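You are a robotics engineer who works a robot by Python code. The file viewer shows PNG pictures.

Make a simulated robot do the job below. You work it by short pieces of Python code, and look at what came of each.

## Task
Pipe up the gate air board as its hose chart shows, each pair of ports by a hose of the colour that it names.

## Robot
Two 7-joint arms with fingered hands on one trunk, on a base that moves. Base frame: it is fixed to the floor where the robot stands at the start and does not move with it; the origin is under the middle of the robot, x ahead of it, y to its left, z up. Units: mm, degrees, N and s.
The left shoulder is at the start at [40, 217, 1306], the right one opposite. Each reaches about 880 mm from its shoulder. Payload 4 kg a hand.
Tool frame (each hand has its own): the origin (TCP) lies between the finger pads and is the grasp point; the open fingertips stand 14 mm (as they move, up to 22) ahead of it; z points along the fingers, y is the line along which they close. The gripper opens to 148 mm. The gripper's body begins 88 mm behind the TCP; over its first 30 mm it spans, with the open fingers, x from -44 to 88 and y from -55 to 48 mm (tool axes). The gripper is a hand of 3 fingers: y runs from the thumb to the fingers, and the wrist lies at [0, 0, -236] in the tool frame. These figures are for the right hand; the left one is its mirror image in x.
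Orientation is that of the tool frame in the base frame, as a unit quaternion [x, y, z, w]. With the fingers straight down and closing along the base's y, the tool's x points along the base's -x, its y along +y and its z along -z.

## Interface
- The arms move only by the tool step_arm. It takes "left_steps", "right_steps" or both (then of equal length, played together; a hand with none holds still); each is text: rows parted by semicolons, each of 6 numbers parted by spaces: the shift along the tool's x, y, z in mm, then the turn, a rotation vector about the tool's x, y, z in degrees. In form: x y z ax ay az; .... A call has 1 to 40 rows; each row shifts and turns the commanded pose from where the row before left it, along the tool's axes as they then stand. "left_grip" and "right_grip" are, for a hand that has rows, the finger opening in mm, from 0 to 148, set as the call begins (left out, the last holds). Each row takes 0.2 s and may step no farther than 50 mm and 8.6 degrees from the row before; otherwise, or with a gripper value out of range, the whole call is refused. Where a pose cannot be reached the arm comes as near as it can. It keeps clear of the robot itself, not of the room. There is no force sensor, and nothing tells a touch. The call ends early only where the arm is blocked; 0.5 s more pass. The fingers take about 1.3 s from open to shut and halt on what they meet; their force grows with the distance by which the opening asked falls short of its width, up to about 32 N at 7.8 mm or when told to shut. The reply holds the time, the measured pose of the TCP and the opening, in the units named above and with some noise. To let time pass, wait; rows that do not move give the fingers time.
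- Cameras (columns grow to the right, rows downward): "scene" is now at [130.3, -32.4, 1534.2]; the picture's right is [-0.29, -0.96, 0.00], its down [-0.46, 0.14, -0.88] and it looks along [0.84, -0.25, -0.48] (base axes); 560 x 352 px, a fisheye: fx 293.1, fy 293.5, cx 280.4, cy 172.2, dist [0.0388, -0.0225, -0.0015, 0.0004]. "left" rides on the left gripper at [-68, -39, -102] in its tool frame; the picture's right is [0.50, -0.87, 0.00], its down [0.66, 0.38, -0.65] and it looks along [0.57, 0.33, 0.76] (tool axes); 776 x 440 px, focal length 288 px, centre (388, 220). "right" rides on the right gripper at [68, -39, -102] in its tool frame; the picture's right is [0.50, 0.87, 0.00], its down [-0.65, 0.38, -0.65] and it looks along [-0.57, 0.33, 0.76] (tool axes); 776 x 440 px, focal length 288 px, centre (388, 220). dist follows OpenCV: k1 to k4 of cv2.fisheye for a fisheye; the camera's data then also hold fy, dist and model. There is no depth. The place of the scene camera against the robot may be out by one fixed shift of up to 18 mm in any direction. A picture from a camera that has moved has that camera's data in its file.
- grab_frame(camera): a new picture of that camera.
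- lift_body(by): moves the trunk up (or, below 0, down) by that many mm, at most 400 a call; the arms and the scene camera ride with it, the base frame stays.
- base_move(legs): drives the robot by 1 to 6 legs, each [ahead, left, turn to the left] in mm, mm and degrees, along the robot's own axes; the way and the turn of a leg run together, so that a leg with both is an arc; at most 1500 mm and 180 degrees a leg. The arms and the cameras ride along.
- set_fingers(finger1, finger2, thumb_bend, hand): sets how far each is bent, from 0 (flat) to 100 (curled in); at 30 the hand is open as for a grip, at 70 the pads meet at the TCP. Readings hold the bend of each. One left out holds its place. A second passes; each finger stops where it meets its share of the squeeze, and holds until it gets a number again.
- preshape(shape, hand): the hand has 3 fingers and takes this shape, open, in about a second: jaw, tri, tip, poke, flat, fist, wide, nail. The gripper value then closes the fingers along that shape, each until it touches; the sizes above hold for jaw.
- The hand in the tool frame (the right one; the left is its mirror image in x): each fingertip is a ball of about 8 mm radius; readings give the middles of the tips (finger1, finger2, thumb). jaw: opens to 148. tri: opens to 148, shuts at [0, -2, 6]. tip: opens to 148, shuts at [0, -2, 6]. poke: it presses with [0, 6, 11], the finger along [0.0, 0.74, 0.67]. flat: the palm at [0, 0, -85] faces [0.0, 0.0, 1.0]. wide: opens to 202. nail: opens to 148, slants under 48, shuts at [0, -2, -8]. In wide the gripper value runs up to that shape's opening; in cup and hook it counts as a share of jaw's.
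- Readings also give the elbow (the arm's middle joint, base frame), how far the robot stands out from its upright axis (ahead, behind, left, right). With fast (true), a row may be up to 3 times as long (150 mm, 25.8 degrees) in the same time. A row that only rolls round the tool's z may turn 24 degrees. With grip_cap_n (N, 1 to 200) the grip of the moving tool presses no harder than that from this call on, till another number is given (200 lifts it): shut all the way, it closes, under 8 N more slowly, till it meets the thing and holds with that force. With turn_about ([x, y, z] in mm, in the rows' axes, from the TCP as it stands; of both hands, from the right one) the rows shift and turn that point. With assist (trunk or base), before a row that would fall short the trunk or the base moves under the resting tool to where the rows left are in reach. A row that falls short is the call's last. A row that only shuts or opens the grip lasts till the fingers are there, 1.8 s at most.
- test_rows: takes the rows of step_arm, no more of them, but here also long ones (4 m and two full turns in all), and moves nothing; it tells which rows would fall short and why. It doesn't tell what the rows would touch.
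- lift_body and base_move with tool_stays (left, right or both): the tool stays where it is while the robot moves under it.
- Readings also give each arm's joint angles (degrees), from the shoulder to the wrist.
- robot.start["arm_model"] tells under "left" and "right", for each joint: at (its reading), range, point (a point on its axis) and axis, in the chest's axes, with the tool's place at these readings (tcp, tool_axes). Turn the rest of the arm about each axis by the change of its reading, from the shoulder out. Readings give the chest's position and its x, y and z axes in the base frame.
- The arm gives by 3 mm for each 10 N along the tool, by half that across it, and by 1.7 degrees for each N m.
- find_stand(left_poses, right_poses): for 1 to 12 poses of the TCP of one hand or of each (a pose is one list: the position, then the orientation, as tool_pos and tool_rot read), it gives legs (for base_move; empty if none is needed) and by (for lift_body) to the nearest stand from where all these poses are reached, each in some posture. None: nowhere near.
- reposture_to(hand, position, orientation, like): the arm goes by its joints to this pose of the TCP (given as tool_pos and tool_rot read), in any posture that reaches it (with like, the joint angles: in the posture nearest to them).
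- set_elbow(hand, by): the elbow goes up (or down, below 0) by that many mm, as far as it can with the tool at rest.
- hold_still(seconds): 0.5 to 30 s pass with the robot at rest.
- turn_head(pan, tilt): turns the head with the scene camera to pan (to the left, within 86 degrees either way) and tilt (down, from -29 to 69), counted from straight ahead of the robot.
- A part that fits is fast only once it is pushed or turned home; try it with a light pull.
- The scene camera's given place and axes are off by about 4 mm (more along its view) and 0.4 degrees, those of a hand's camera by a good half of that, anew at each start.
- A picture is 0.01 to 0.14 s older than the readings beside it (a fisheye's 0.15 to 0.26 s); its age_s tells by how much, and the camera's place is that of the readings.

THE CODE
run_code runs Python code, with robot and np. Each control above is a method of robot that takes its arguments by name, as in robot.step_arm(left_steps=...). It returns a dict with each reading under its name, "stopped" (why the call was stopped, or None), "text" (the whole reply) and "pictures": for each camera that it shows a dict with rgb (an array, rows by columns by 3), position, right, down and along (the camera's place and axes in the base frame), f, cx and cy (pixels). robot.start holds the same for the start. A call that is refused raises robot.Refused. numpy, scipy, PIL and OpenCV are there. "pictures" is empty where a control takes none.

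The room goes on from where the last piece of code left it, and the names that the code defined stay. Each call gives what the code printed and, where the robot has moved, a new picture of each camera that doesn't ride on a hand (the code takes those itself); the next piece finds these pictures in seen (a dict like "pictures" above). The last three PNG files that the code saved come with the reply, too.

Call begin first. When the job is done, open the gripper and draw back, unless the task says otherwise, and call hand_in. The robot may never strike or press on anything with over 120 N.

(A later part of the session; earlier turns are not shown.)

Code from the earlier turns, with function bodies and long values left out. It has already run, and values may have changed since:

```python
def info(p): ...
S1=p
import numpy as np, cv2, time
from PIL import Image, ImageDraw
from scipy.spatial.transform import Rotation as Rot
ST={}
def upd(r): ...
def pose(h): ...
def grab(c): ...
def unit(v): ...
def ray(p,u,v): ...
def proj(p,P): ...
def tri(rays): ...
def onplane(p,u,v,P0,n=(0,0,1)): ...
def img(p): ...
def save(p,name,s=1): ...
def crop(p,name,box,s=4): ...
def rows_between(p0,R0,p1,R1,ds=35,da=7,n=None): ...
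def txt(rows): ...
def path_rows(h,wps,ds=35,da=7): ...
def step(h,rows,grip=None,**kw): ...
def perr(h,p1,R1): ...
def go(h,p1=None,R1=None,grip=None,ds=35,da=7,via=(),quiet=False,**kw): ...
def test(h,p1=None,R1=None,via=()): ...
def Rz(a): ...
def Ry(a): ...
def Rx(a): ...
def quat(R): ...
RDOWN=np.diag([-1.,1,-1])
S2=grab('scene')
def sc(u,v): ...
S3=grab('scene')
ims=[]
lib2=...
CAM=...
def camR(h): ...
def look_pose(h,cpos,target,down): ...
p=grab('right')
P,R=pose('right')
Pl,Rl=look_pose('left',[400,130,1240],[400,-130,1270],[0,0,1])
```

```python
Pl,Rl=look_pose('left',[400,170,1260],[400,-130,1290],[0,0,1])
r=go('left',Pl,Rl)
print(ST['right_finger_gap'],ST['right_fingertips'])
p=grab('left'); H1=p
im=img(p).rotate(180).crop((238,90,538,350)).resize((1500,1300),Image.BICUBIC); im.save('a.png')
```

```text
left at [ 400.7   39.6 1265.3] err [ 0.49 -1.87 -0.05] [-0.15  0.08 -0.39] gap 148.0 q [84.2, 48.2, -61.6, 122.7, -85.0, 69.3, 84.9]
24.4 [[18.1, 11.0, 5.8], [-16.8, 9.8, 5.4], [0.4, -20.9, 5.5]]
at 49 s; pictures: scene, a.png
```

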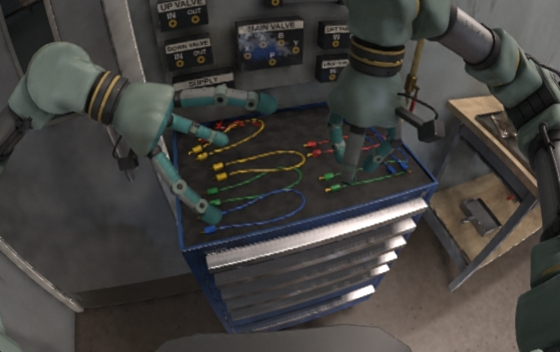

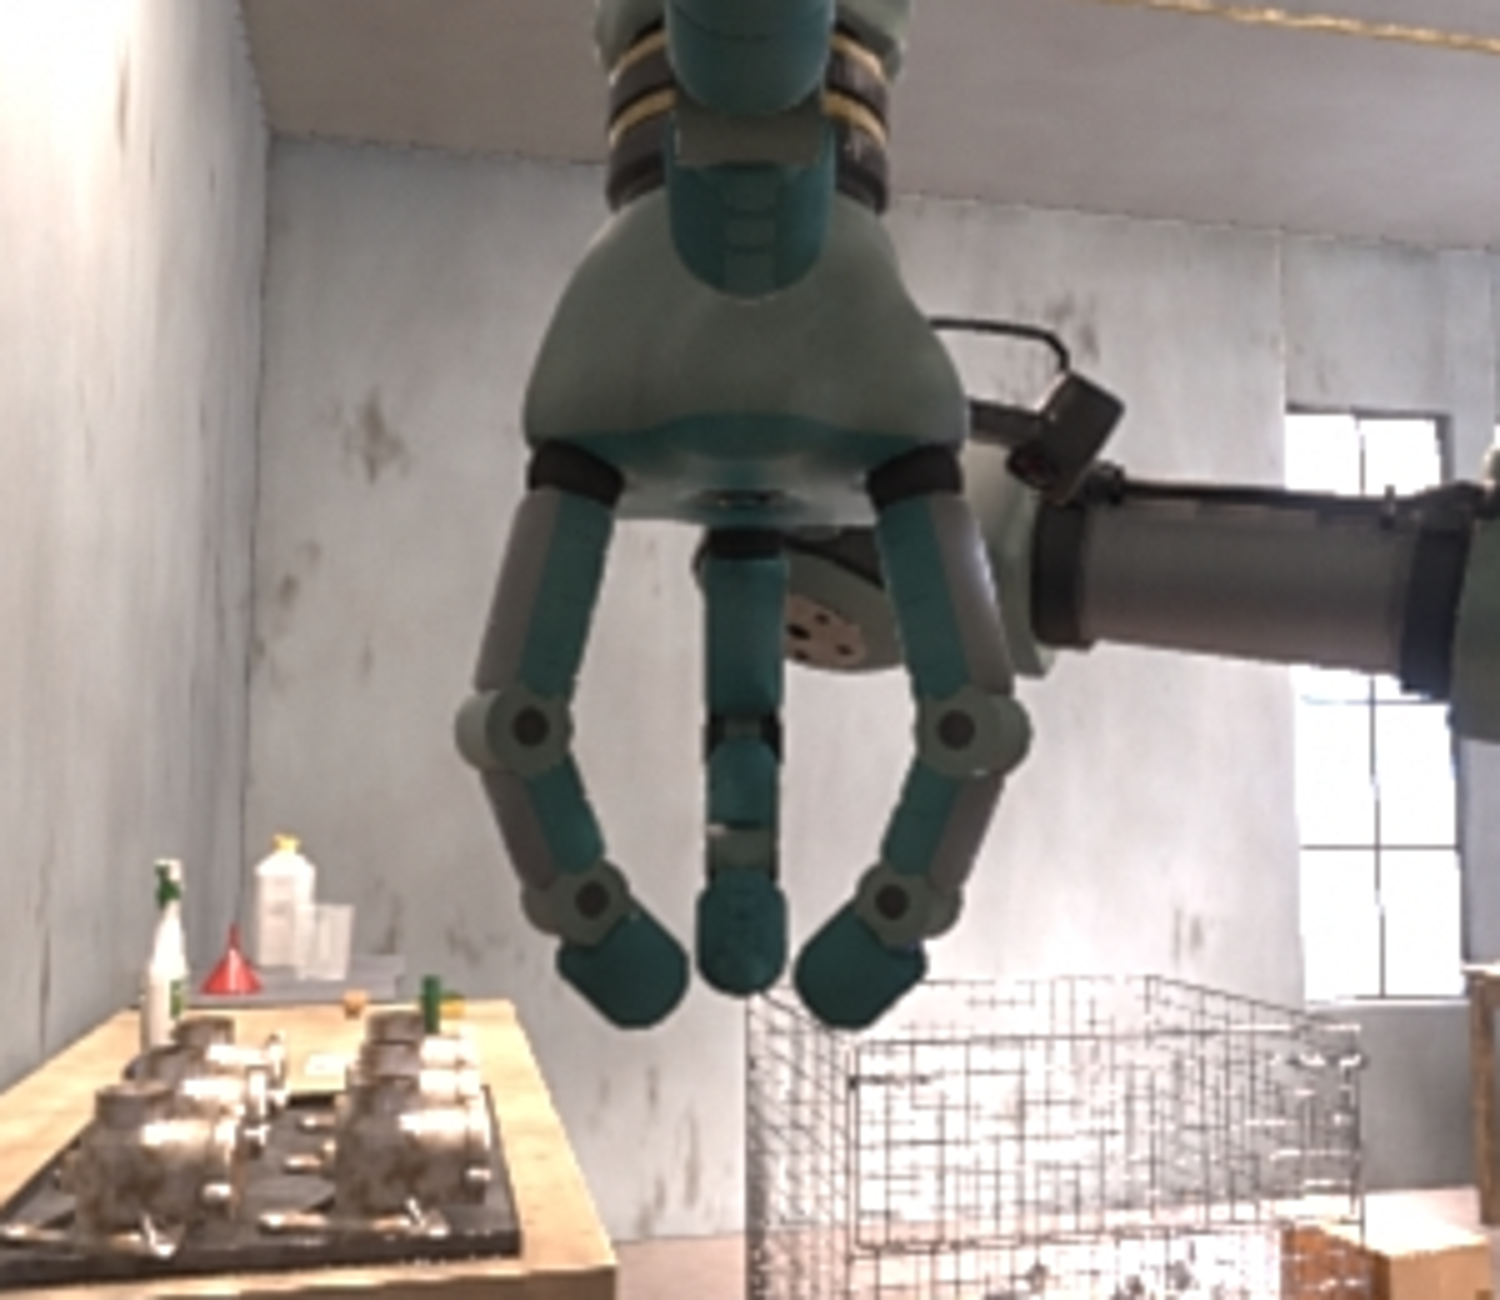

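```python
for uv in [(1355,870),(1125,900),(1050,925),(245,935),(600,875)]:
    print(uv,onplane(S1,uv[0]/3,uv[1]/3,0))
for z in (800,900): print(onplane(S1,1342/3,305/3,z),onplane(S1,1680/3,640/3,z))
r=go('left',[400,200,1230],RDOWN,grip=60)
r=go('right',[400,-300,1230],RDOWN,grip=60)
upd(robot.turn_head(pan=-30,tilt=69))
p=grab('scene'); save(p,'a.png',2.5)
```

```text
(1355, 870) [  560.57 -1049.9      0.  ]
(1125, 900) [ 600.94 -563.      0.  ]
(1050, 925) [ 576.97 -416.05    0.  ]
(245, 935) [ 582.12 1103.93    0.  ]
(600, 875) [739.43 375.28   0.  ]
[1263.23 -993.1   800.  ] [  483.17 -1186.7    800.  ]
[1101.15 -853.49  900.  ] [  431.82 -1019.62   900.  ]
left at [ 398.6  200.4 1229.9] err [-1.4  0.4 -0.1] [0.11 0.   0.46] gap 59.3 q [115.0, 45.5, -90.1, 118.3, -107.2, 119.9, -56.0]
right at [ 401.3 -302.  1228.7] err [ 1.3 -2.  -1.3] [ 0.23  0.11 -0.11] gap 58.7 q [104.3, 58.9, -76.4, 115.6, -125.9, 141.0, 96.3]
at 57 s; pictures: scene, a.png
```

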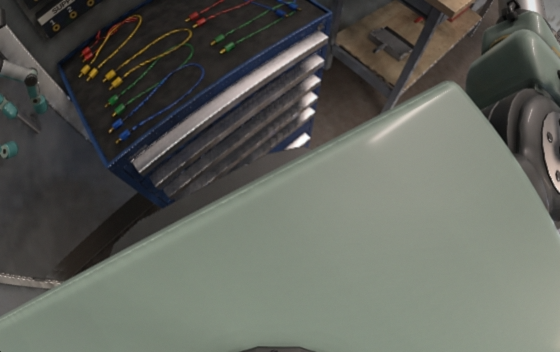

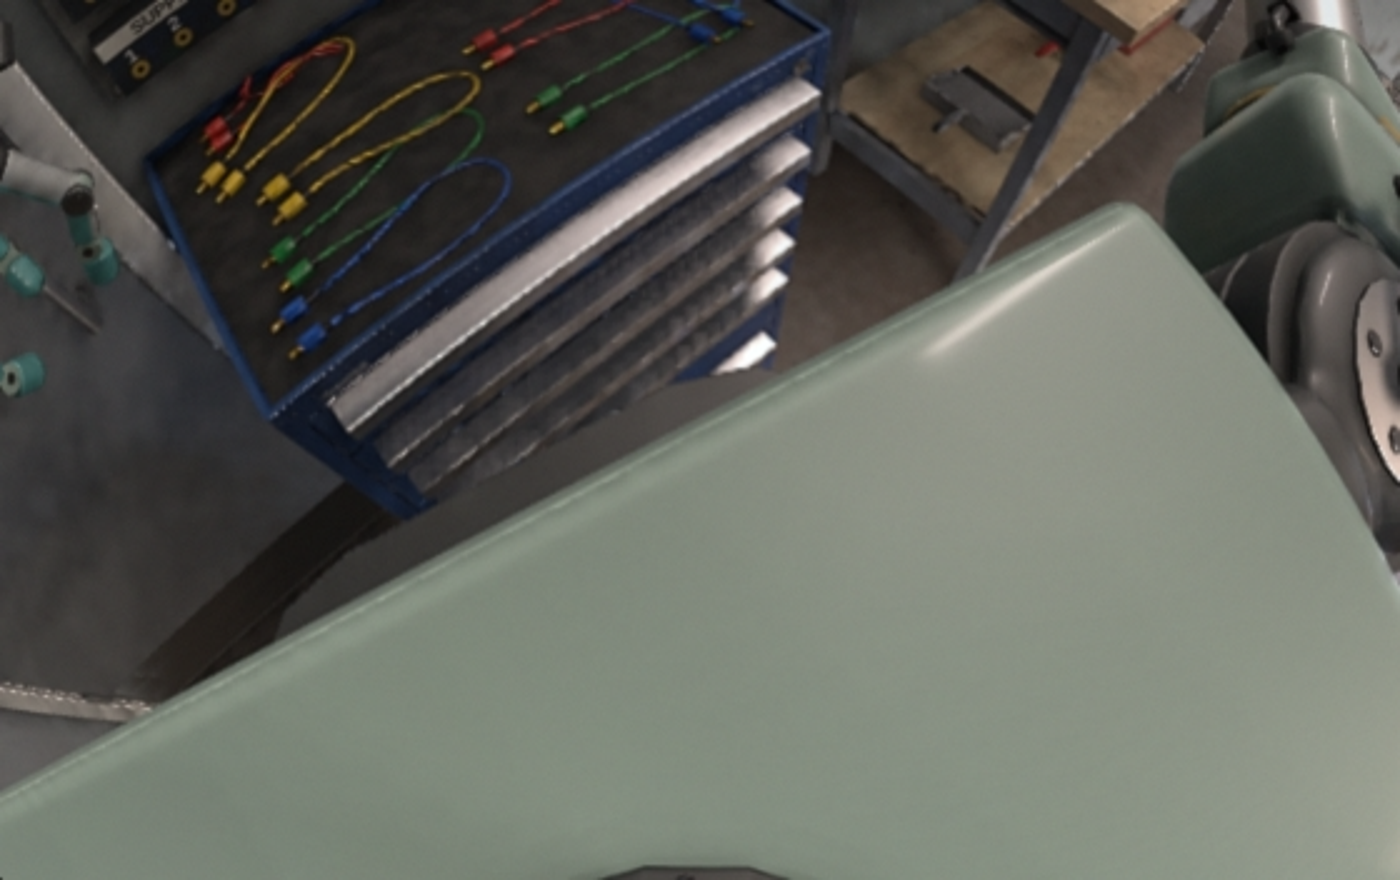

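```python
upd(robot.turn_head(pan=0,tilt=35))
p=grab('left')
im=img(p).resize((1552,880),Image.BICUBIC); d=ImageDraw.Draw(im)
for z,col in((0,'red'),(200,'yellow')):
    a=np.radians(np.arange(-90,150,3)); P=np.stack([280*np.cos(a),280*np.sin(a),0*a+z],1)
    for u,v in proj(p,P)*2: d.ellipse([u-2,v-2,u+2,v+2],fill=col)
im.save('a.png')
p=grab('right')
im=img(p).resize((1552,880),Image.BICUBIC); d=ImageDraw.Draw(im)
for z,col in((0,'red'),(200,'yellow')):
    a=np.radians(np.arange(-150,90,3)); P=np.stack([280*np.cos(a),280*np.sin(a),0*a+z],1)
    for u,v in proj(p,P)*2: d.ellipse([u-2,v-2,u+2,v+2],fill=col)
im.save('b.png')
```

```text
at 58 s; pictures: scene, a.png, b.png
```

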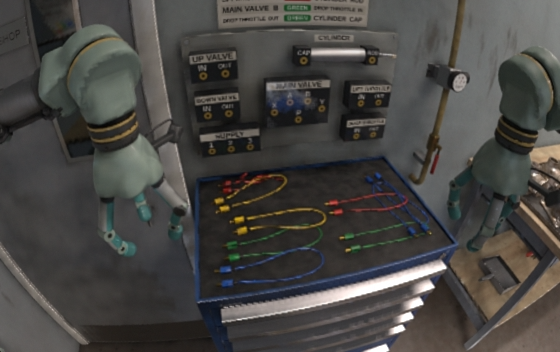

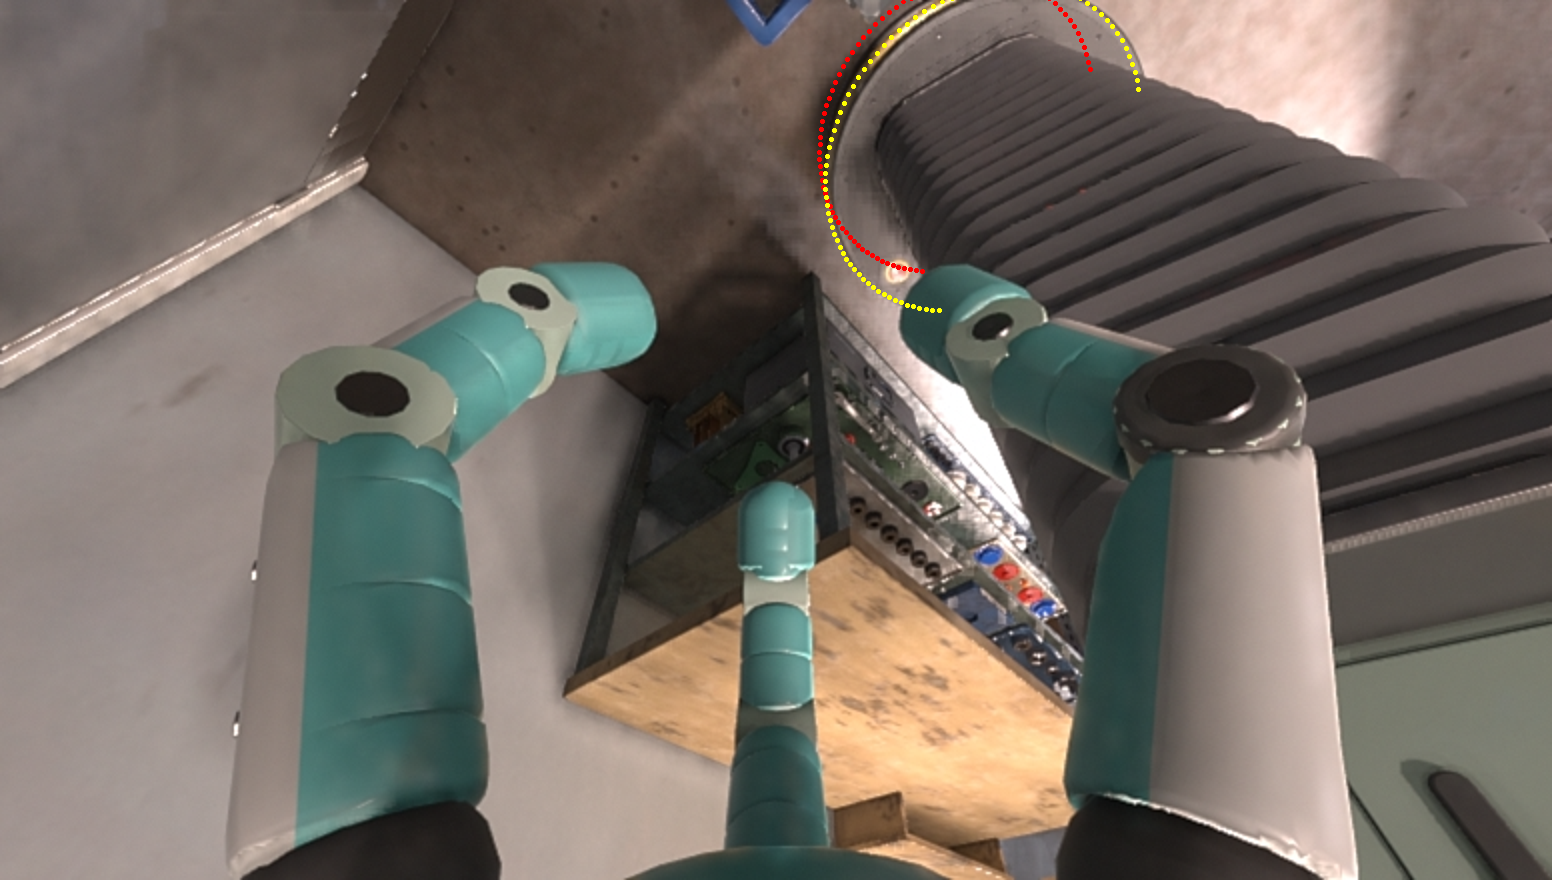

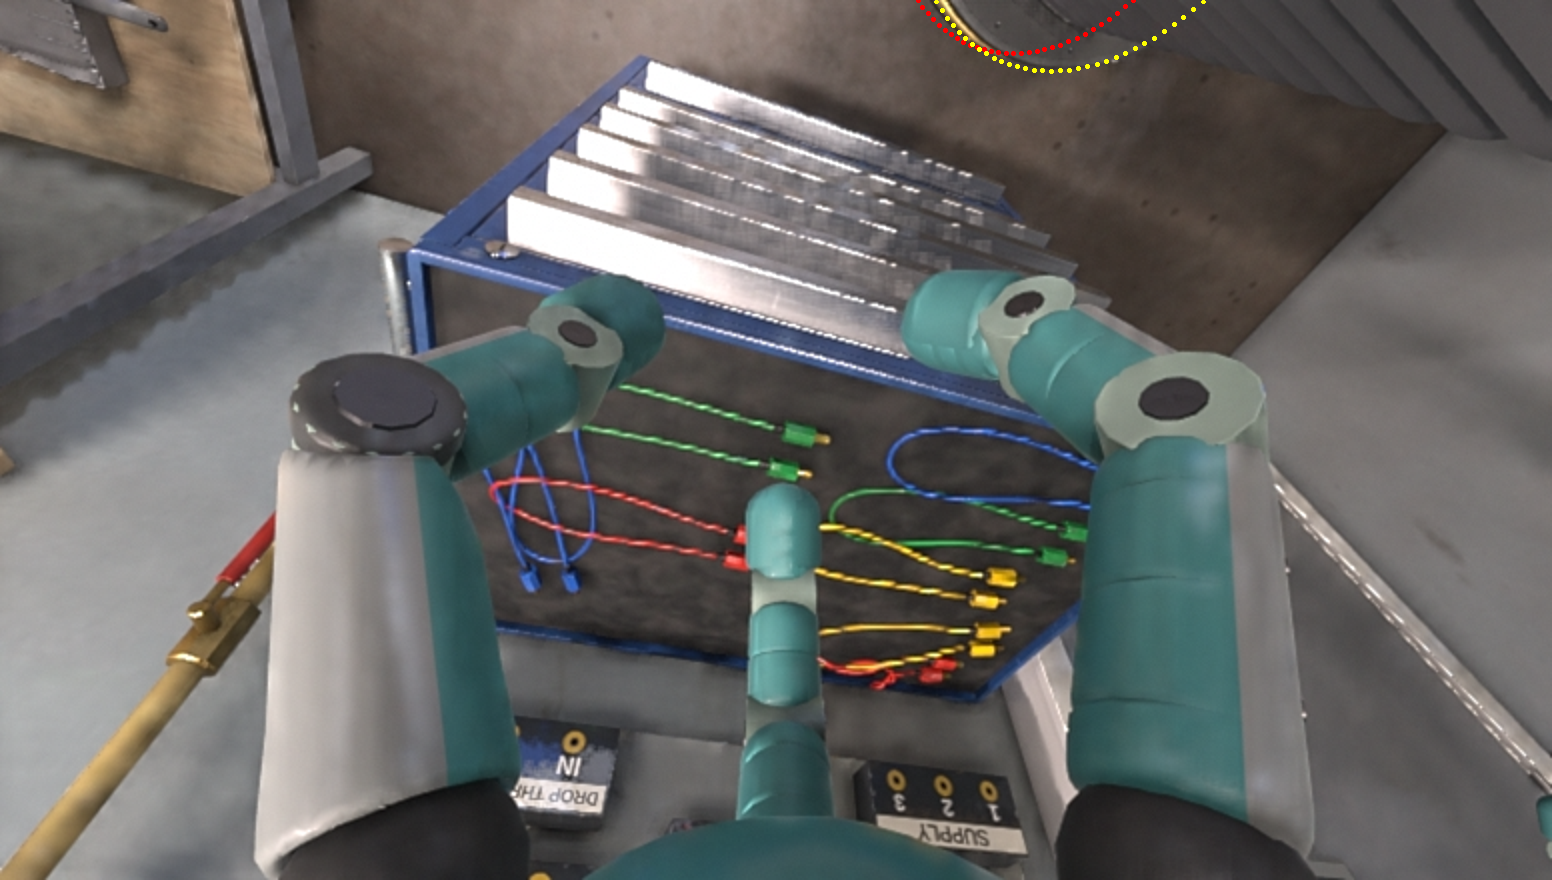

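```python
r=upd(robot.base_move(legs=[[0,0,12],[0,-190,0],[90,0,0]])); print(r['text'])
upd(robot.turn_head(pan=-5,tilt=30))
p=grab('scene'); S4=p; save(p,'a.png',3)
```

```text
time: 62.2
left_tool_pos: [473.0, 112.0, 1231.1]
left_tool_rot: [-0.11, 0.994, 0.0, 0.001]
left_finger_gap: 59.3
left_shape: jaw
left_bend: [54.0, 54.0, 54.0]
left_fingertips: [[-33.3, 19.6, 6.2], [32.8, 18.3, 6.2], [0.0, -37.8, 6.3]]
left_joint angles: [115.0, 45.5, -90.1, 118.3, -107.2, 119.8, -56.0]
left_elbow: [317.2, 341.3, 1422.2]
right_tool_pos: [579.1, -378.3, 1230.7]
right_tool_rot: [-0.106, 0.994, 0.001, 0.0]
right_finger_gap: 58.7
right_shape: jaw
right_bend: [54.0, 54.0, 54.0]
right_fingertips: [[32.3, 18.5, 6.4], [-33.1, 18.6, 6.0], [-0.5, -38.0, 5.5]]
right_joint angles: [104.5, 59.0, -76.4, 115.8, -125.9, 141.1, 96.3]
right_elbow: [476.8, -620.5, 1367.1]
trunk travel left (down, up): [-474.0, 31.0]
robot x, y, heading: [128.2, -169.6, 12.0]
stands out: [491.0, 276.0, 519.0, 587.0]
chest position: [130.6, -166.3, 1304.0]
chest axes: [[0.9776, 0.2104, -0.0023], [-0.2104, 0.9776, 0.0003], [0.0023, 0.0002, 1.0]]
head pan, tilt: [0.0, 35.0]
at 63 s; pictures: scene, a.png
```

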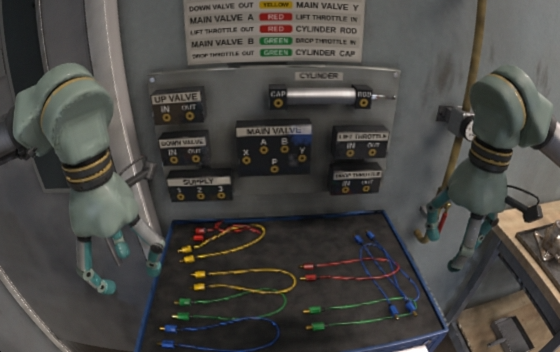

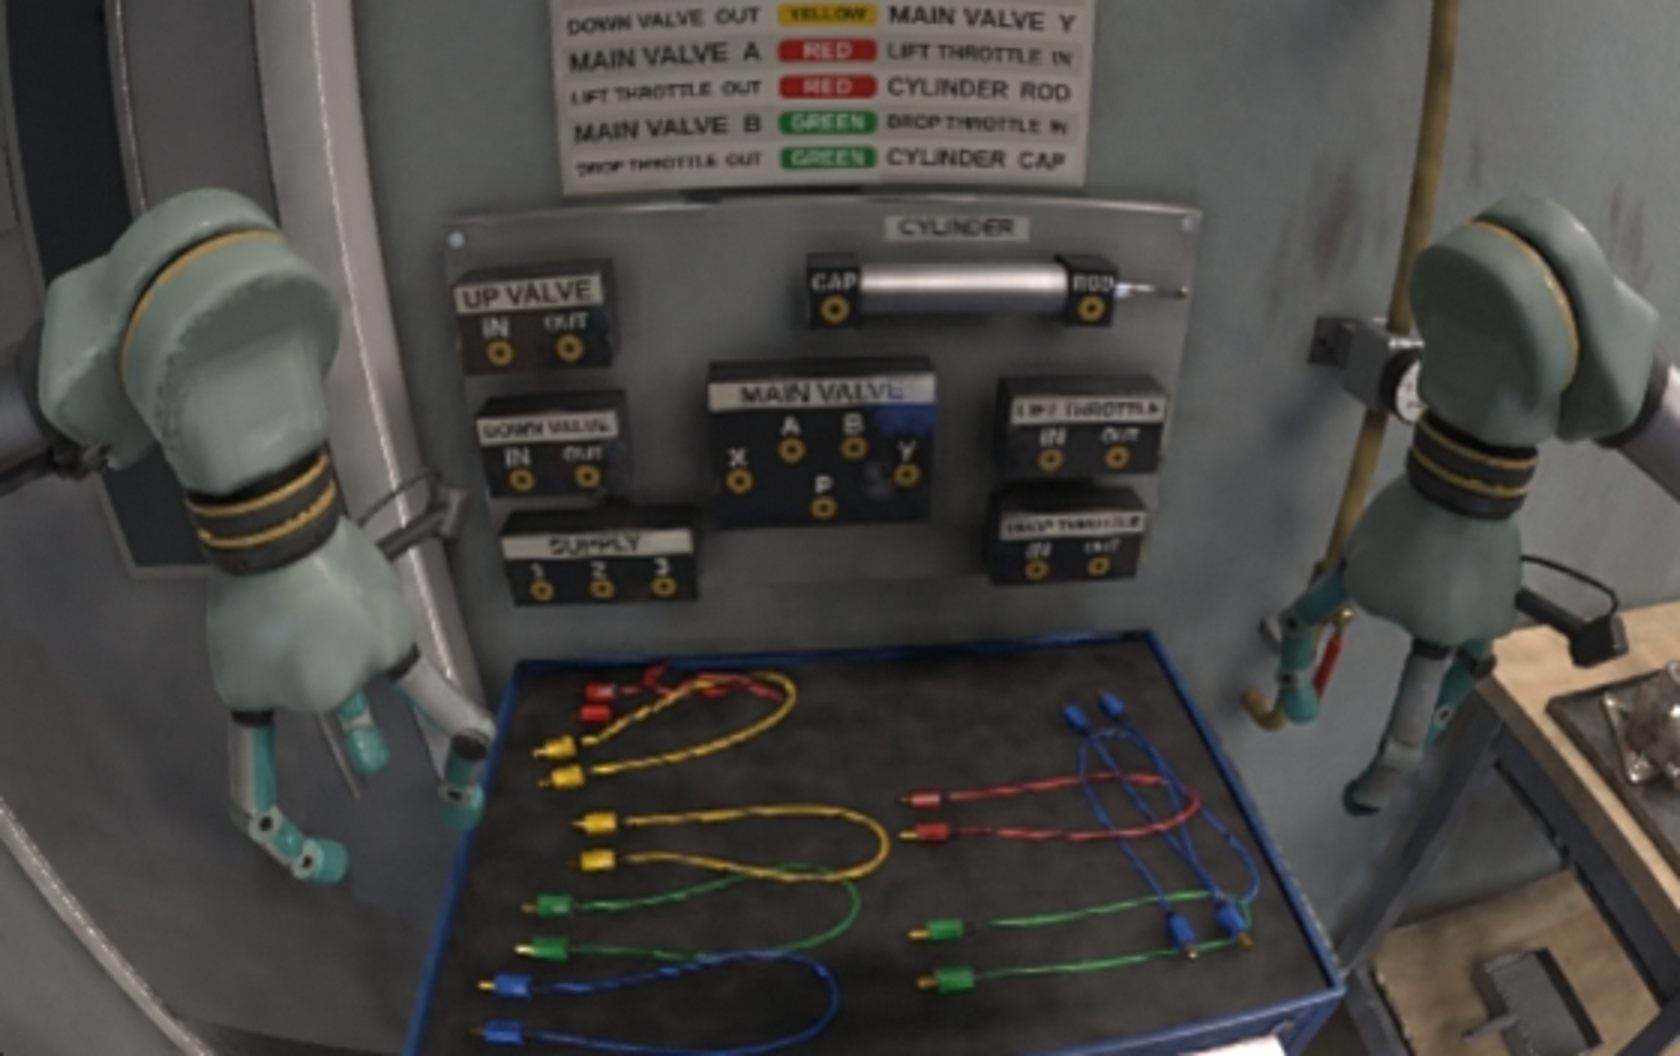

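```python
names=['UIN','UOUT','DIN','DOUT','S1','S2','S3','X','A','B','Y','P','CAP','ROD','LIN','LOUT','RIN','ROUT']
uv4=[(499,352),(569,347),(521,479),(587,475),(542,589),(602,587),(664,586),(739,480),(791,449),(853,447),(906,474),(823,507),(835,308),(1091,307),(1050,458),(1117,457),(1036,568),(1098,565)]
uv1=[(516,73),(584,61),(538,193),(602,181),(558,301),(616,289),(673,279),(740,170),(787,137),(841,131),(886,152),(815,188),(824,8),(1037,2),(1005,133),(1059,130),(995,232),(1046,228)]
PSI=12.0
def W(a,b,z): return Rz(PSI)@np.array([a,b,z],float)
def toW(P): return np.array(P)@Rz(PSI)
PORT={}
for n,a,b in zip(names,uv4,uv1):
    X,e=tri([ray(S4,a[0]/3,a[1]/3),ray(S1,b[0]/3,b[1]/3)]); PORT[n]=X
    print(n,toW(X),np.round(e,1))
lib3=r'''
AM=robot.start['arm_model']
def fk(h,q,full=False):
    m=AM[h]; R=np.eye(3); t=np.zeros(3); pts=[];axs=[]
    for i in range(7):
        ax=unit(m['axis'][i]); pt=np.array(m['point'][i])
        pts.append(R@pt+t); axs.append(R@ax)
        Ri=Rot.from_rotvec(ax*np.radians(q[i]-m['at'][i])).as_matrix()
        t=t+R@(pt-Ri@pt); R=R@Ri
    T=np.array(m['tool_axes']).T; U,_,Vt=np.linalg.svd(T); T=U@Vt
    C=np.array(ST['chest axes']).T; c=np.array(ST['chest position'])
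    P=C@(R@np.array(m['tcp'])+t)+c; Rr=C@R@T
    if full: return P,Rr,np.array(pts)@C.T+c,np.array(axs)@C.T
    return P,Rr
def ik(h,P,R,q0,it=60,w=0.0):
    q=np.array(q0,float); lim=np.array(AM[h]['range'])
    for k in range(it):
        p,r,pts,axs=fk(h,q,True)
        e=np.r_[P-p,300*Rot.from_matrix(R@r.T).as_rotvec()]
        if np.linalg.norm(e)<0.3: break
        J=np.vstack([np.cross(axs,p-pts).T,300*axs.T])
        mid=lim.mean(1);hr=(lim[:,1]-lim[:,0])/2
        wt=np.clip(1.02-((q-mid)/hr)**8,0.02,1)
        Jw=J*wt
        dq=np.degrees(wt*(Jw.T@np.linalg.solve(Jw@Jw.T+100*np.eye(6),e)))
        dq*=min(1,15/np.abs(dq).max())
        q=np.clip(q+dq,lim[:,0]+2,lim[:,1]-2)
    return q,np.linalg.norm(e)
def iks(h,P,R,n=30):
    lim=np.array(AM[h]['range']); out=[]; rng=np.random.default_rng(0)
    for i in range(n):
        q,e=ik(h,P,R,lim[:,0]+(lim[:,1]-lim[:,0])*(0.1+0.8*rng.random(7)))
        if e<1: out.append(q)
    return out
def Rg(yaw,th,roll=0,pitch=0):
    # plug axis heading yaw (deg, work frame), hand pitched th below plug axis, rolled about plug axis
    c,s=np.cos(np.radians(th)),np.sin(np.radians(th))
    R0=np.array([[0,-1,0],[-s,0,-c],[c,0,-s]]).T
    return Rz(PSI+yaw)@Ry(pitch)@Rx(roll)@R0
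'''
open('lib3.py','w').write(lib3); exec(lib3)
for h in('left','right'):
    print(fk(h,ST[h+'_joint angles'])[0],pose(h)[0])
for lab,P,R in[('pick',W(560,0,980),Rg(90,35)),('ins',W(820,-200,1200),Rg(0,35))]:
    print(lab)
    for q in sorted(iks('right',P,R),key=lambda q:q[4]): print(q.round(),toW(fk('right',q,True)[2][3]).round())
```

```text
UIN [ 859.4    13.59 1314.83] [1.2 1.2]
UOUT [ 859.89  -42.83 1314.6 ] [1.3 1.3]
DIN [ 858.66   13.56 1204.25] [1.1 1.1]
DOUT [ 858.44  -43.27 1204.68] [1.5 1.5]
S1 [ 862.18   16.06 1091.4 ] [1.4 1.4]
S2 [ 859.22  -40.05 1093.55] [1.2 1.2]
S3 [ 860.54  -95.15 1091.8 ] [0.8 0.8]
X [ 864.1  -167.48 1191.35] [1.1 1.1]
A [ 859.96 -211.07 1219.49] [1.3 1.3]
B [ 858.42 -261.   1219.99] [1.3 1.3]
Y [ 858.37 -304.95 1194.02] [1. 1.]
P [ 860.1  -236.26 1164.83] [1.1 1.1]
CAP [ 860.47 -246.84 1335.84] [1.3 1.3]
ROD [ 859.12 -448.45 1336.05] [1.4 1.4]
LIN [ 862.48 -429.38 1202.2 ] [1.2 1.2]
LOUT [ 863.45 -491.12 1201.35] [0.7 0.7]
RIN [ 861.09 -429.09 1091.97] [0.8 0.8]
ROUT [ 863.51 -491.   1089.27] [1.2 1.2]
[ 471.04  111.96 1232.94] [ 475.7  113.9 1229.9]
[ 578.15 -377.67 1231.77] [ 583.  -378.2 1229.2]
pick
[  30.  -11.  -26.   86. -162.  102.  -82.] [ 333. -320. 1012.]
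[  89.    4. -127.   86. -162.   -8.   73.] [ 497. -408. 1282.]
[  30.  -11.  -26.   86. -162.  102.  -82.] [ 334. -320. 1012.]
[  30.  -11.  -26.   86. -162.  102.  -82.] [ 334. -320. 1012.]
[  31.   -9.  -29.   86. -158.   99.  -79.] [ 340. -332. 1014.]
[  90.    4. -128.   86. -156.   -9.   68.] [ 497. -407. 1284.]
[  32.   -8.  -31.   86. -155.   96.  -76.] [ 345. -341. 1015.]
[  38.   -0.  -44.   86. -141.   83.  -64.] [ 374. -384. 1032.]
[  44.    5.  -55.   86. -130.   71.  -56.] [ 398. -413. 1055.]
[  49.    8.  -64.   86. -122.   62.  -50.] [ 417. -430. 1078.]
[  54.   10.  -72.   86. -115.   54.  -45.] [ 433. -441. 1101.]
[  96.   -2. -139.   86. -107.  -18.   32.] [ 496. -374. 1319.]
[  98.   -5. -145.   86.   72.   24. -164.] [ 493. -355. 1333.]
[  98.   -5. -145.   86.   72.   24. -164.] [ 493. -355. 1333.]
[  27.  -21.  -13.   86.   77. -115.  158.] [ 310. -268. 1016.]
[  30.  -12.  -25.   86.   81. -103.  161.] [ 332. -318. 1012.]
ins
[  95.   11.  -93.   79. -162.   84.   53.] [ 494. -446. 1338.]
[  96.   11.  -94.   79. -162.   84.   54.] [ 494. -446. 1340.]
[  96.   11.  -94.   79. -162.   84.   54.] [ 494. -445. 1340.]
[  96.   11.  -94.   79. -161.   84.   54.] [ 494. -445. 1340.]
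[ 121.   -2. -141.   79. -126.   47.   92.] [ 455. -371. 1473.]
[  57.  -21.   -9.   79.   12. -103. -136.] [ 432. -269. 1147.]
[  69.    1.  -45.   79.   44. -107. -102.] [ 479. -389. 1192.]
[  73.    5.  -54.   79.   50. -104.  -96.] [ 486. -410. 1215.]
[ 88.  11. -80.  79.  62. -92. -83.] [ 495. -443. 1296.]
[ 118.    1. -134.   79.   77.  -53.  -66.] [ 464. -391. 1457.]
[ 57. -21.  -9.  79. 127. 103. -20.] [ 432. -269. 1147.]
[ 58. -16. -16.  79. 132. 105. -15.] [ 442. -294. 1148.]
[ 60. -12. -22.  79. 136. 107. -10.] [ 451. -316. 1151.]
[ 65.  -3. -38.  79. 150. 108.   4.] [ 472. -369. 1176.]
at 63 s; pictures: none, as the robot has not moved
```

```python
lib4=r'''
def hand_spheres(h,gap=None):
    if gap is None: rs=[np.hypot(t[0],t[1]) for t in ST[h+'_fingertips']]
    else: rs=[8+gap/2]*3
    sg=1 if h=='right' else -1
    S=[]
    for r,ang in zip(rs,[30 if sg>0 else 150,150 if sg>0 else 30,-90]):
        d=np.array([np.cos(np.radians(ang)),np.sin(np.radians(ang)),0]); f=(r-20)/62
        pts=[(r,6,8.5),(36+f*46,-7-f*6,9.5),(47+f*18,-38-f*5,10.5),(34,-85,11)]
        for i,(rr,z,ra) in enumerate(pts):
            S.append(np.r_[d*rr+[0,0,z],ra])
            if i in(1,2):
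                r2,z2,_=pts[i+1]; S.append(np.r_[d*(rr+r2)/2+[0,0,(z+z2)/2],9])
    S+=[[0,0,-115,48],[0,0,-160,35],[0,0,-236,60],[sg*72,-41,-108,20]]
    return np.array(S,float)
def clear(h,P,R,gap=None):
    S=hand_spheres(h,gap); X=toW(S[:,:3]@R.T+P)
    return dict(board=round(float((ABOARD-X[:,0]-S[:,3]).min()),1),table=round(float((X[:,2]-S[:,3]-ZT).min()),1))
ABOARD=858.;ZT=967.
'''
open('lib4.py','w').write(lib4); exec(lib4)
Pl,Rl=look_pose('left',W(670,40,1170),W(800,0,970),W(1,0,1))
print(toW(Pl),clear('left',Pl,Rl,100))
for q in iks('left',Pl,Rl,12): print(q.round())
print(test('left',Pl,Rl)['text'])
```

```text
[ 732.82   19.22 1059.68] {'board': 32.2, 'table': 71.0}
[ 75.   0.   5.  31. 117. 153.  48.]
[  97.   -9.  128.   31.  -88. -106.  -50.]
[  82.   13.  -59.   31.  116. -131.   -4.]
left hand would fall short: row 2, 3 (row 2: joint 7 at its end (1 is at the shoulder); short by 13.0 mm and 7.0 degrees; another posture of the arm reaches the last pose; with assist the robot looks for a place from which the rows are in reach)
left fingertips at the last pose, as now bent (base frame): [[696.0, 136.0, 1062.0], [749.0, 173.0, 1051.0], [690.0, 201.0, 1054.0]]
at 63 s; pictures: scene
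```

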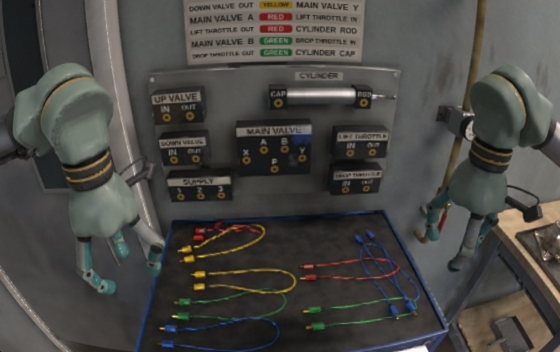

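```python
def fam(h,P,R,n=30):
    qs=iks(h,P,R,n); seen_=[]
    for q in sorted(qs,key=lambda q:(q[5]>0,q[2])):
        if any(np.abs(q-s).max()<12 for s in seen_): continue
        seen_.append(q); print('  ',q.round(),toW(fk(h,q,True)[2][3]).round())
for lab,h,P,R in[('R ready','right',W(650,-350,1200),Rg(0,35)),('R ins S1','right',W(835,15,1095),Rg(0,35)),('R pick','right',W(700,-50,980),Rg(90,35)),('R pick','right',W(700,-300,980),Rg(90,35)),('L ready','left',W(650,0,1200),Rg(0,35))]:
    print(lab); fam(h,P,R)
```

```text
R ready
   [ 135.   24. -144.  131.   57.  -68.  -34.] [ 388. -538. 1530.]
   [  75.   39.  -64.  131.   80. -126.  -62.] [ 427. -611. 1240.]
   [  60.   29.  -43.  131.   84. -145.  -66.] [ 427. -564. 1158.]
   [  51.   18.  -29.  131.   88. -162.  -69.] [ 421. -504. 1105.]
   [  43.  -21.    5.  131.   43. -153. -135.] [ 385. -276. 1075.]
   [-57. 145.  54. 131.  66. -83. -45.] [ 404. -594. 1461.]
   [ 130.   29. -137.  131. -161.   75.   99.] [ 396. -566. 1501.]
   [ 51.  19. -29. 131. 124. 161. -33.] [ 422. -507. 1107.]
   [ 43. -14.  -1. 131.  92. 161. -81.] [ 393. -315. 1066.]
R ins S1
R pick
   [  86.   -3. -139.   43. -146.  -51.   88.] [ 492. -365. 1256.]
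   [  84.   -1. -129.   43. -160.  -50.   94.] [ 491. -376. 1245.]
   [ 64.   2. -67.  43. 126. -67. 127.] [ 465. -390. 1156.]
   [  53.  -20.   14.   43.   65. -106.  131.] [ 423. -284. 1121.]
   [  87.   -5. -145.   43.   15.   52. -122.] [ 492. -357. 1262.]
   [ 68.   3. -78.  43. -77.  62. -90.] [ 472. -395. 1172.]
   [  61.    1.  -58.   43. -101.   72.  -90.] [ 460. -382. 1145.]
   [  56.   -5.  -35.   43. -127.   84.  -95.] [ 445. -358. 1123.]
   [  53.  -13.  -10.   43. -156.   97. -105.] [ 431. -320. 1114.]
R pick
   [  85.   27. -127.   52. -162.  -67.   89.] [ 465. -548. 1257.]
   [ 66.  30. -76.  52. 152. -78. 115.] [ 437. -563. 1179.]
   [  50.    3.   15.   52.   99. -137.  143.] [ 428. -432. 1093.]
   [  85.   -9.  129.   52.  -33. -118.   82.] [ 493. -371. 1257.]
   [  90.   22. -145.   52.    1.   69. -139.] [ 476. -526. 1279.]
   [  64.   29.  -70.   52.  -79.   81. -109.] [ 434. -560. 1169.]
   [  55.   24.  -42.   52. -108.   96. -110.] [ 424. -536. 1128.]
   [  52.   20.  -28.   52. -125.  105. -114.] [ 421. -516. 1111.]
   [  49.   13.   -9.   52. -149.  119. -122.] [ 421. -482. 1095.]
   [  49.    9.   -0.   52. -162.  126. -128.] [ 423. -463. 1092.]
   [  51.   -0.   23.   52.  162.  143. -148.] [ 432. -415. 1097.]
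L ready
   [ 135.   30. -144.  131.   55.  -67.  -39.] [ 377.  196. 1518.]
   [  56.   31.  -36.  131.   83. -143.  -73.] [ 411.  198. 1144.]
   [  50.   22.  -26.  131.   86. -156.  -76.] [ 411.  151. 1105.]
   [  45.  -21.   11.  131.   45. -154. -139.] [ 392.  -97. 1082.]
   [-50. 145.  44. 131.  59. -73. -44.] [ 382.  221. 1489.]
   [-64. 137.  63. 131.  67. -87. -53.] [ 391.  259. 1418.]
   [ 132.   33. -140.  131. -161.   71.   99.] [ 380.  211. 1501.]
   [ 50.  21. -25. 131. 130. 157. -32.] [ 411.  145. 1101.]
   [ 44. -15.   6. 131.  93. 161. -88.] [ 396.  -64. 1070.]
   [ -50.  145.   44.  131. -161.   73.   95.] [ 382.  221. 1489.]
at 63 s; pictures: none, as the robot has not moved
```

```python
def repo(h,P,R,like):
    r=upd(robot.reposture_to(hand=h,position=[float(x) for x in P],orientation=quat(R),like=[float(x) for x in like]))
    print(h,'repo',r['stopped'],toW(pose(h)[0]),ST[h+'_joint angles'],toW(ST[h+'_elbow']))
    return r
for h,P in(('left',W(660,100,1250)),('right',W(660,-480,1250))):
    q,e=ik(h,P,Rg(0,35),[100,45,-100,125,70,-100,-50]); print(q,e)
    repo(h,P,Rg(0,35),q)
L2=grab('left'); save(L2,'left.png',2)
R2=grab('right'); save(R2,'right.png',2)
```

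```text
[107.96  61.82 -95.88 126.11  75.81 -84.14 -83.91] 0.001477696577019269
left repo None [ 660.73  100.01 1249.4 ] [107.3, 62.2, -94.9, 127.1, 75.8, -85.0, -83.2] [ 319.66  337.51 1362.6 ]
[107.7   62.64 -95.97 126.22  75.4  -83.71 -84.3 ] 0.0018083888752430963
right repo None [ 660.6  -480.65 1250.6 ] [106.1, 63.0, -93.3, 127.3, 76.1, -85.7, -84.0] [ 313.68 -714.12 1360.3 ]
at 75 s; pictures: scene, left.png, right.png
```

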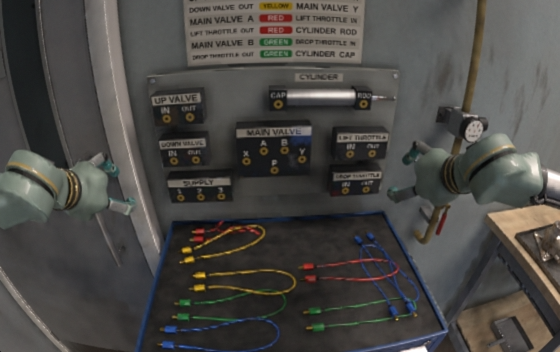

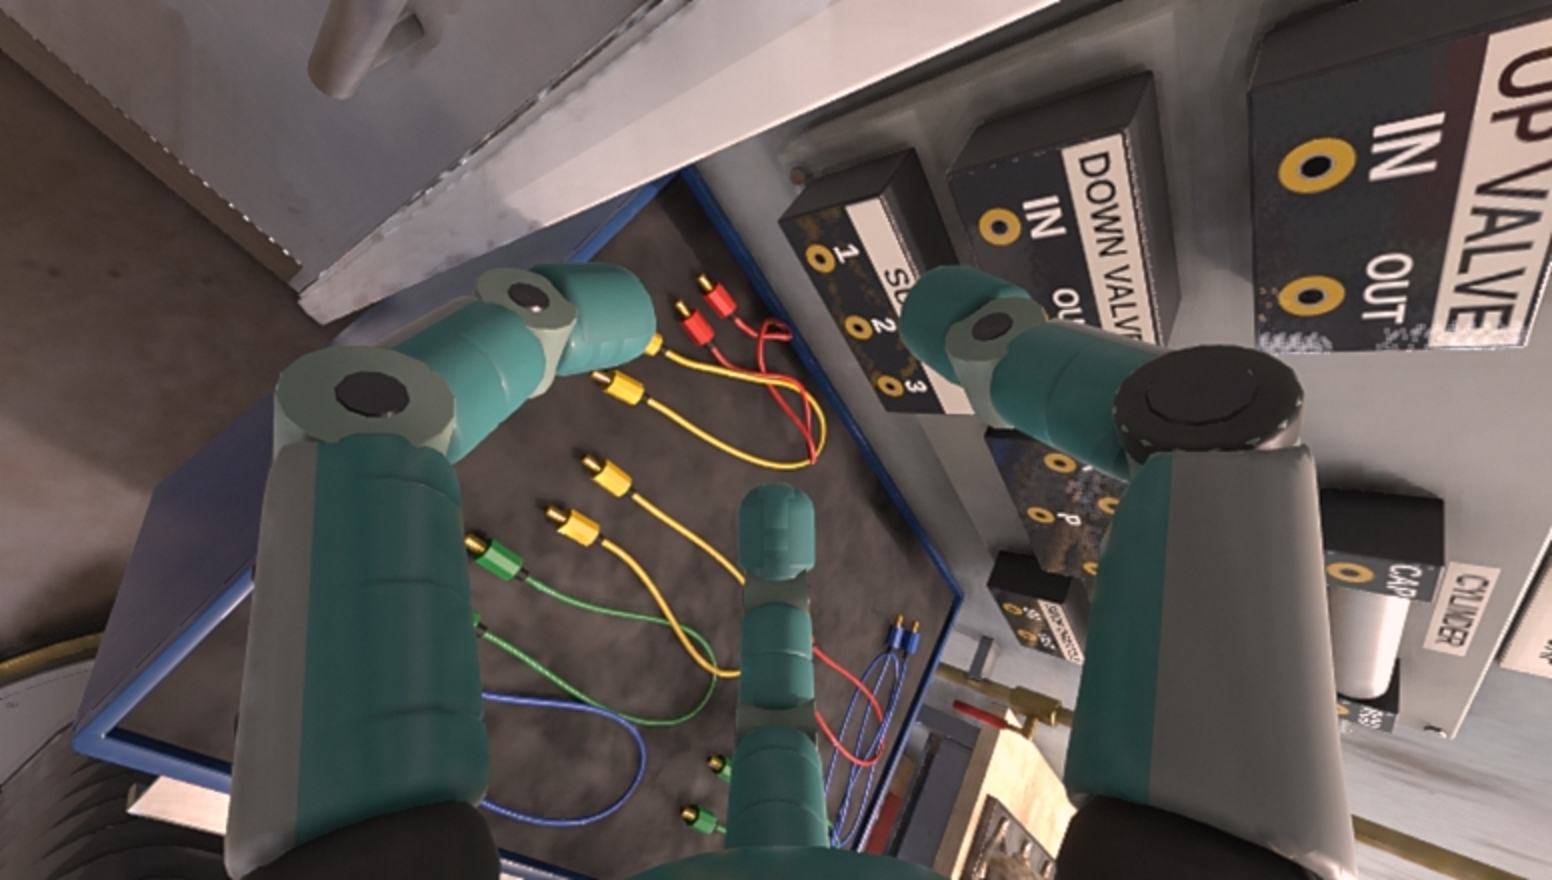

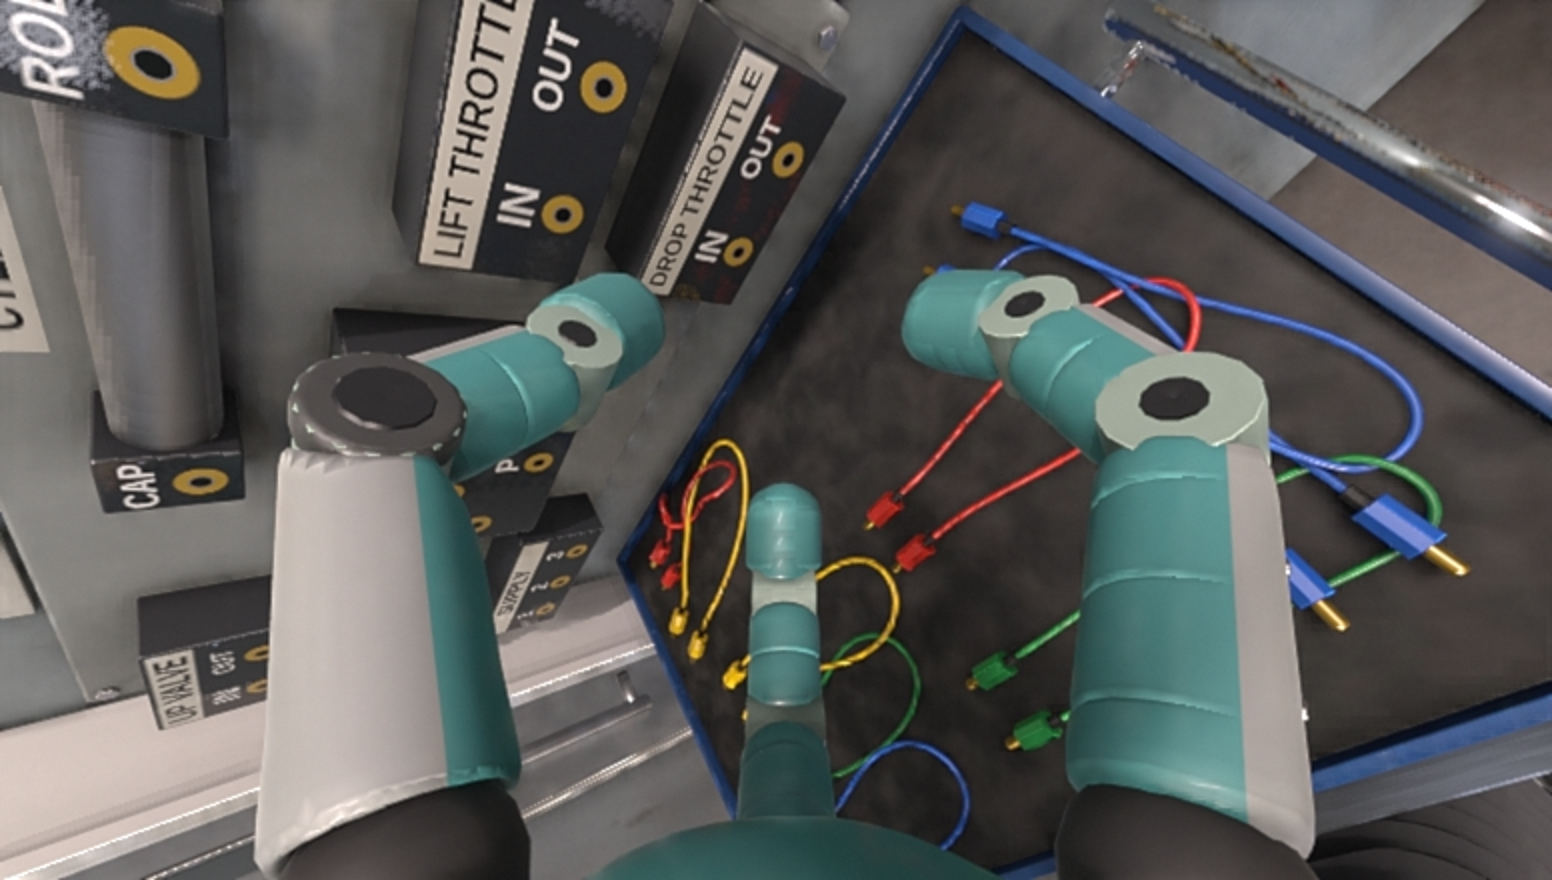

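```python
def shot(h):
    upd(robot.hold_still(seconds=0.5))
    P,R=pose(h)
    p=grab(h); p['tool']=(P,R); p['hand']=h; p['tips']=np.array(ST[h+'_fingertips'])
    return p
SURV=[]
for h,lst in(('left',[(W(720,20,1250),Rg(0,20)),(W(720,-30,1130),Rg(0,20)),(W(730,-120,1200),Rg(10,10)),(W(730,-200,1300),Rg(10,20,-20)),(W(730,0,1330),Rg(15,25,20)),(W(660,100,1250),Rg(0,35))]),
             ('right',[(W(720,-470,1280),Rg(0,20)),(W(720,-430,1130),Rg(0,20)),(W(730,-330,1200),Rg(-10,10)),(W(730,-230,1300),Rg(-10,20,20)),(W(730,-200,1180),Rg(0,25,-20)),(W(660,-480,1250),Rg(0,35))])):
    for i,(P,R) in enumerate(lst):
        t=test(h,P,R)['text']
        print(clear(h,P,R,148),t.split('\n')[0])
        if not t.startswith('every'): continue
        go(h,P,R,grip=148 if i==0 else None)
        SURV.append(shot(h))
n=len(SURV)
M=np.zeros((440*4,776*3,3),np.uint8)
for i,p in enumerate(SURV): M[440*(i//3):440*(i//3+1),776*(i%3):776*(i%3+1)]=p['rgb']
Image.fromarray(M).save('a.png')
```

```text
{'board': 95.8, 'table': 233.9} every row is in reach
left at [ 700.3  167.7 1250.1] err [ 0.19 -1.56  0.1 ] [-0.1   0.33 -0.15] gap 146.3 q [97.0, 48.2, -93.4, 123.7, 51.9, -90.2, -67.5]
{'board': 95.8, 'table': 113.9} every row is in reach
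left at [ 709.8  121.9 1129.2] err [-0.7   1.55 -0.8 ] [ 0.04 -0.2   0.  ] gap 146.7 q [82.3, 39.8, -98.7, 120.7, 35.1, -95.3, -55.7]
{'board': 99.7, 'table': 183.1} every row is in reach
left at [ 738.9   32.6 1200.5] err [-0.1 -1.8  0.5] [ 0.35  0.06 -0.09] gap 146.7 q [79.9, 19.1, -89.5, 112.2, 46.1, -128.8, -42.7]
{'board': 90.8, 'table': 262.1} every row is in reach
left at [ 755.4  -43.9 1299.5] err [-0.23 -0.05 -0.5 ] [0.   0.06 0.11] gap 146.7 q [85.7, 8.9, -71.7, 104.7, 62.5, -129.2, -37.3]
{'board': 74.4, 'table': 292.9} every row is in reach
left at [ 713.9  152.5 1330.4] err [-0.15  0.72  0.4 ] [-0.12  0.28  0.12] gap 146.7 q [95.6, 28.1, -74.9, 108.6, 87.4, -144.0, -62.6]
{'board': 137.6, 'table': 237.5} every row is in reach
left at [ 625.1  236.3 1248.6] err [ 0.31  1.26 -1.4 ] [ 0.29 -0.1  -0.05] gap 146.7 q [76.1, 58.4, -54.7, 127.2, 81.6, -104.7, -88.4]
{'board': 95.8, 'table': 263.9} every row is in reach
right at [ 799.7 -310.2 1278.1] err [-2.28 -0.17 -1.9 ] [-0.02  0.38  0.  ] gap 146.8 q [99.5, 59.3, -90.9, 122.1, 54.1, -78.5, -81.2]
{'board': 95.8, 'table': 113.9} every row is in reach
right at [ 793.7 -270.1 1130.4] err [0.03 0.81 0.4 ] [ 0.01 -0.09 -0.11] gap 146.7 q [80.1, 52.5, -95.7, 121.4, 28.9, -81.5, -65.1]
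{'board': 99.7, 'table': 183.1} every row is in reach
right at [ 782.4 -171.8 1200.8] err [-0.26 -0.79  0.8 ] [-0.05 -0.13  0.08] gap 146.7 q [77.2, 30.9, -85.9, 118.6, 39.5, -120.3, -50.6]
{'board': 90.8, 'table': 262.1} every row is in reach
right at [ 760.9  -75.  1299.4] err [-0.97 -1.8  -0.6 ] [-0.04 -0.31 -0.29] gap 146.7 q [83.8, 16.6, -68.8, 111.4, 62.8, -128.9, -39.8]
{'board': 79.4, 'table': 142.9} every row is in reach
right at [ 755.3  -44.2 1178.5] err [-0.33 -0.35 -1.5 ] [0.1  0.22 0.04] gap 146.7 q [82.6, 11.3, -86.8, 104.1, 61.7, -127.3, -65.0]
{'board': 137.6, 'table': 237.5} every row is in reach
right at [ 745.9 -332.7 1251.4] err [ 0.52 -0.41  1.4 ] [-0.03  0.15 -0.02] gap 146.7 q [85.3, 61.5, -66.6, 127.3, 80.3, -98.2, -86.8]
at 102 s; pictures: scene
```

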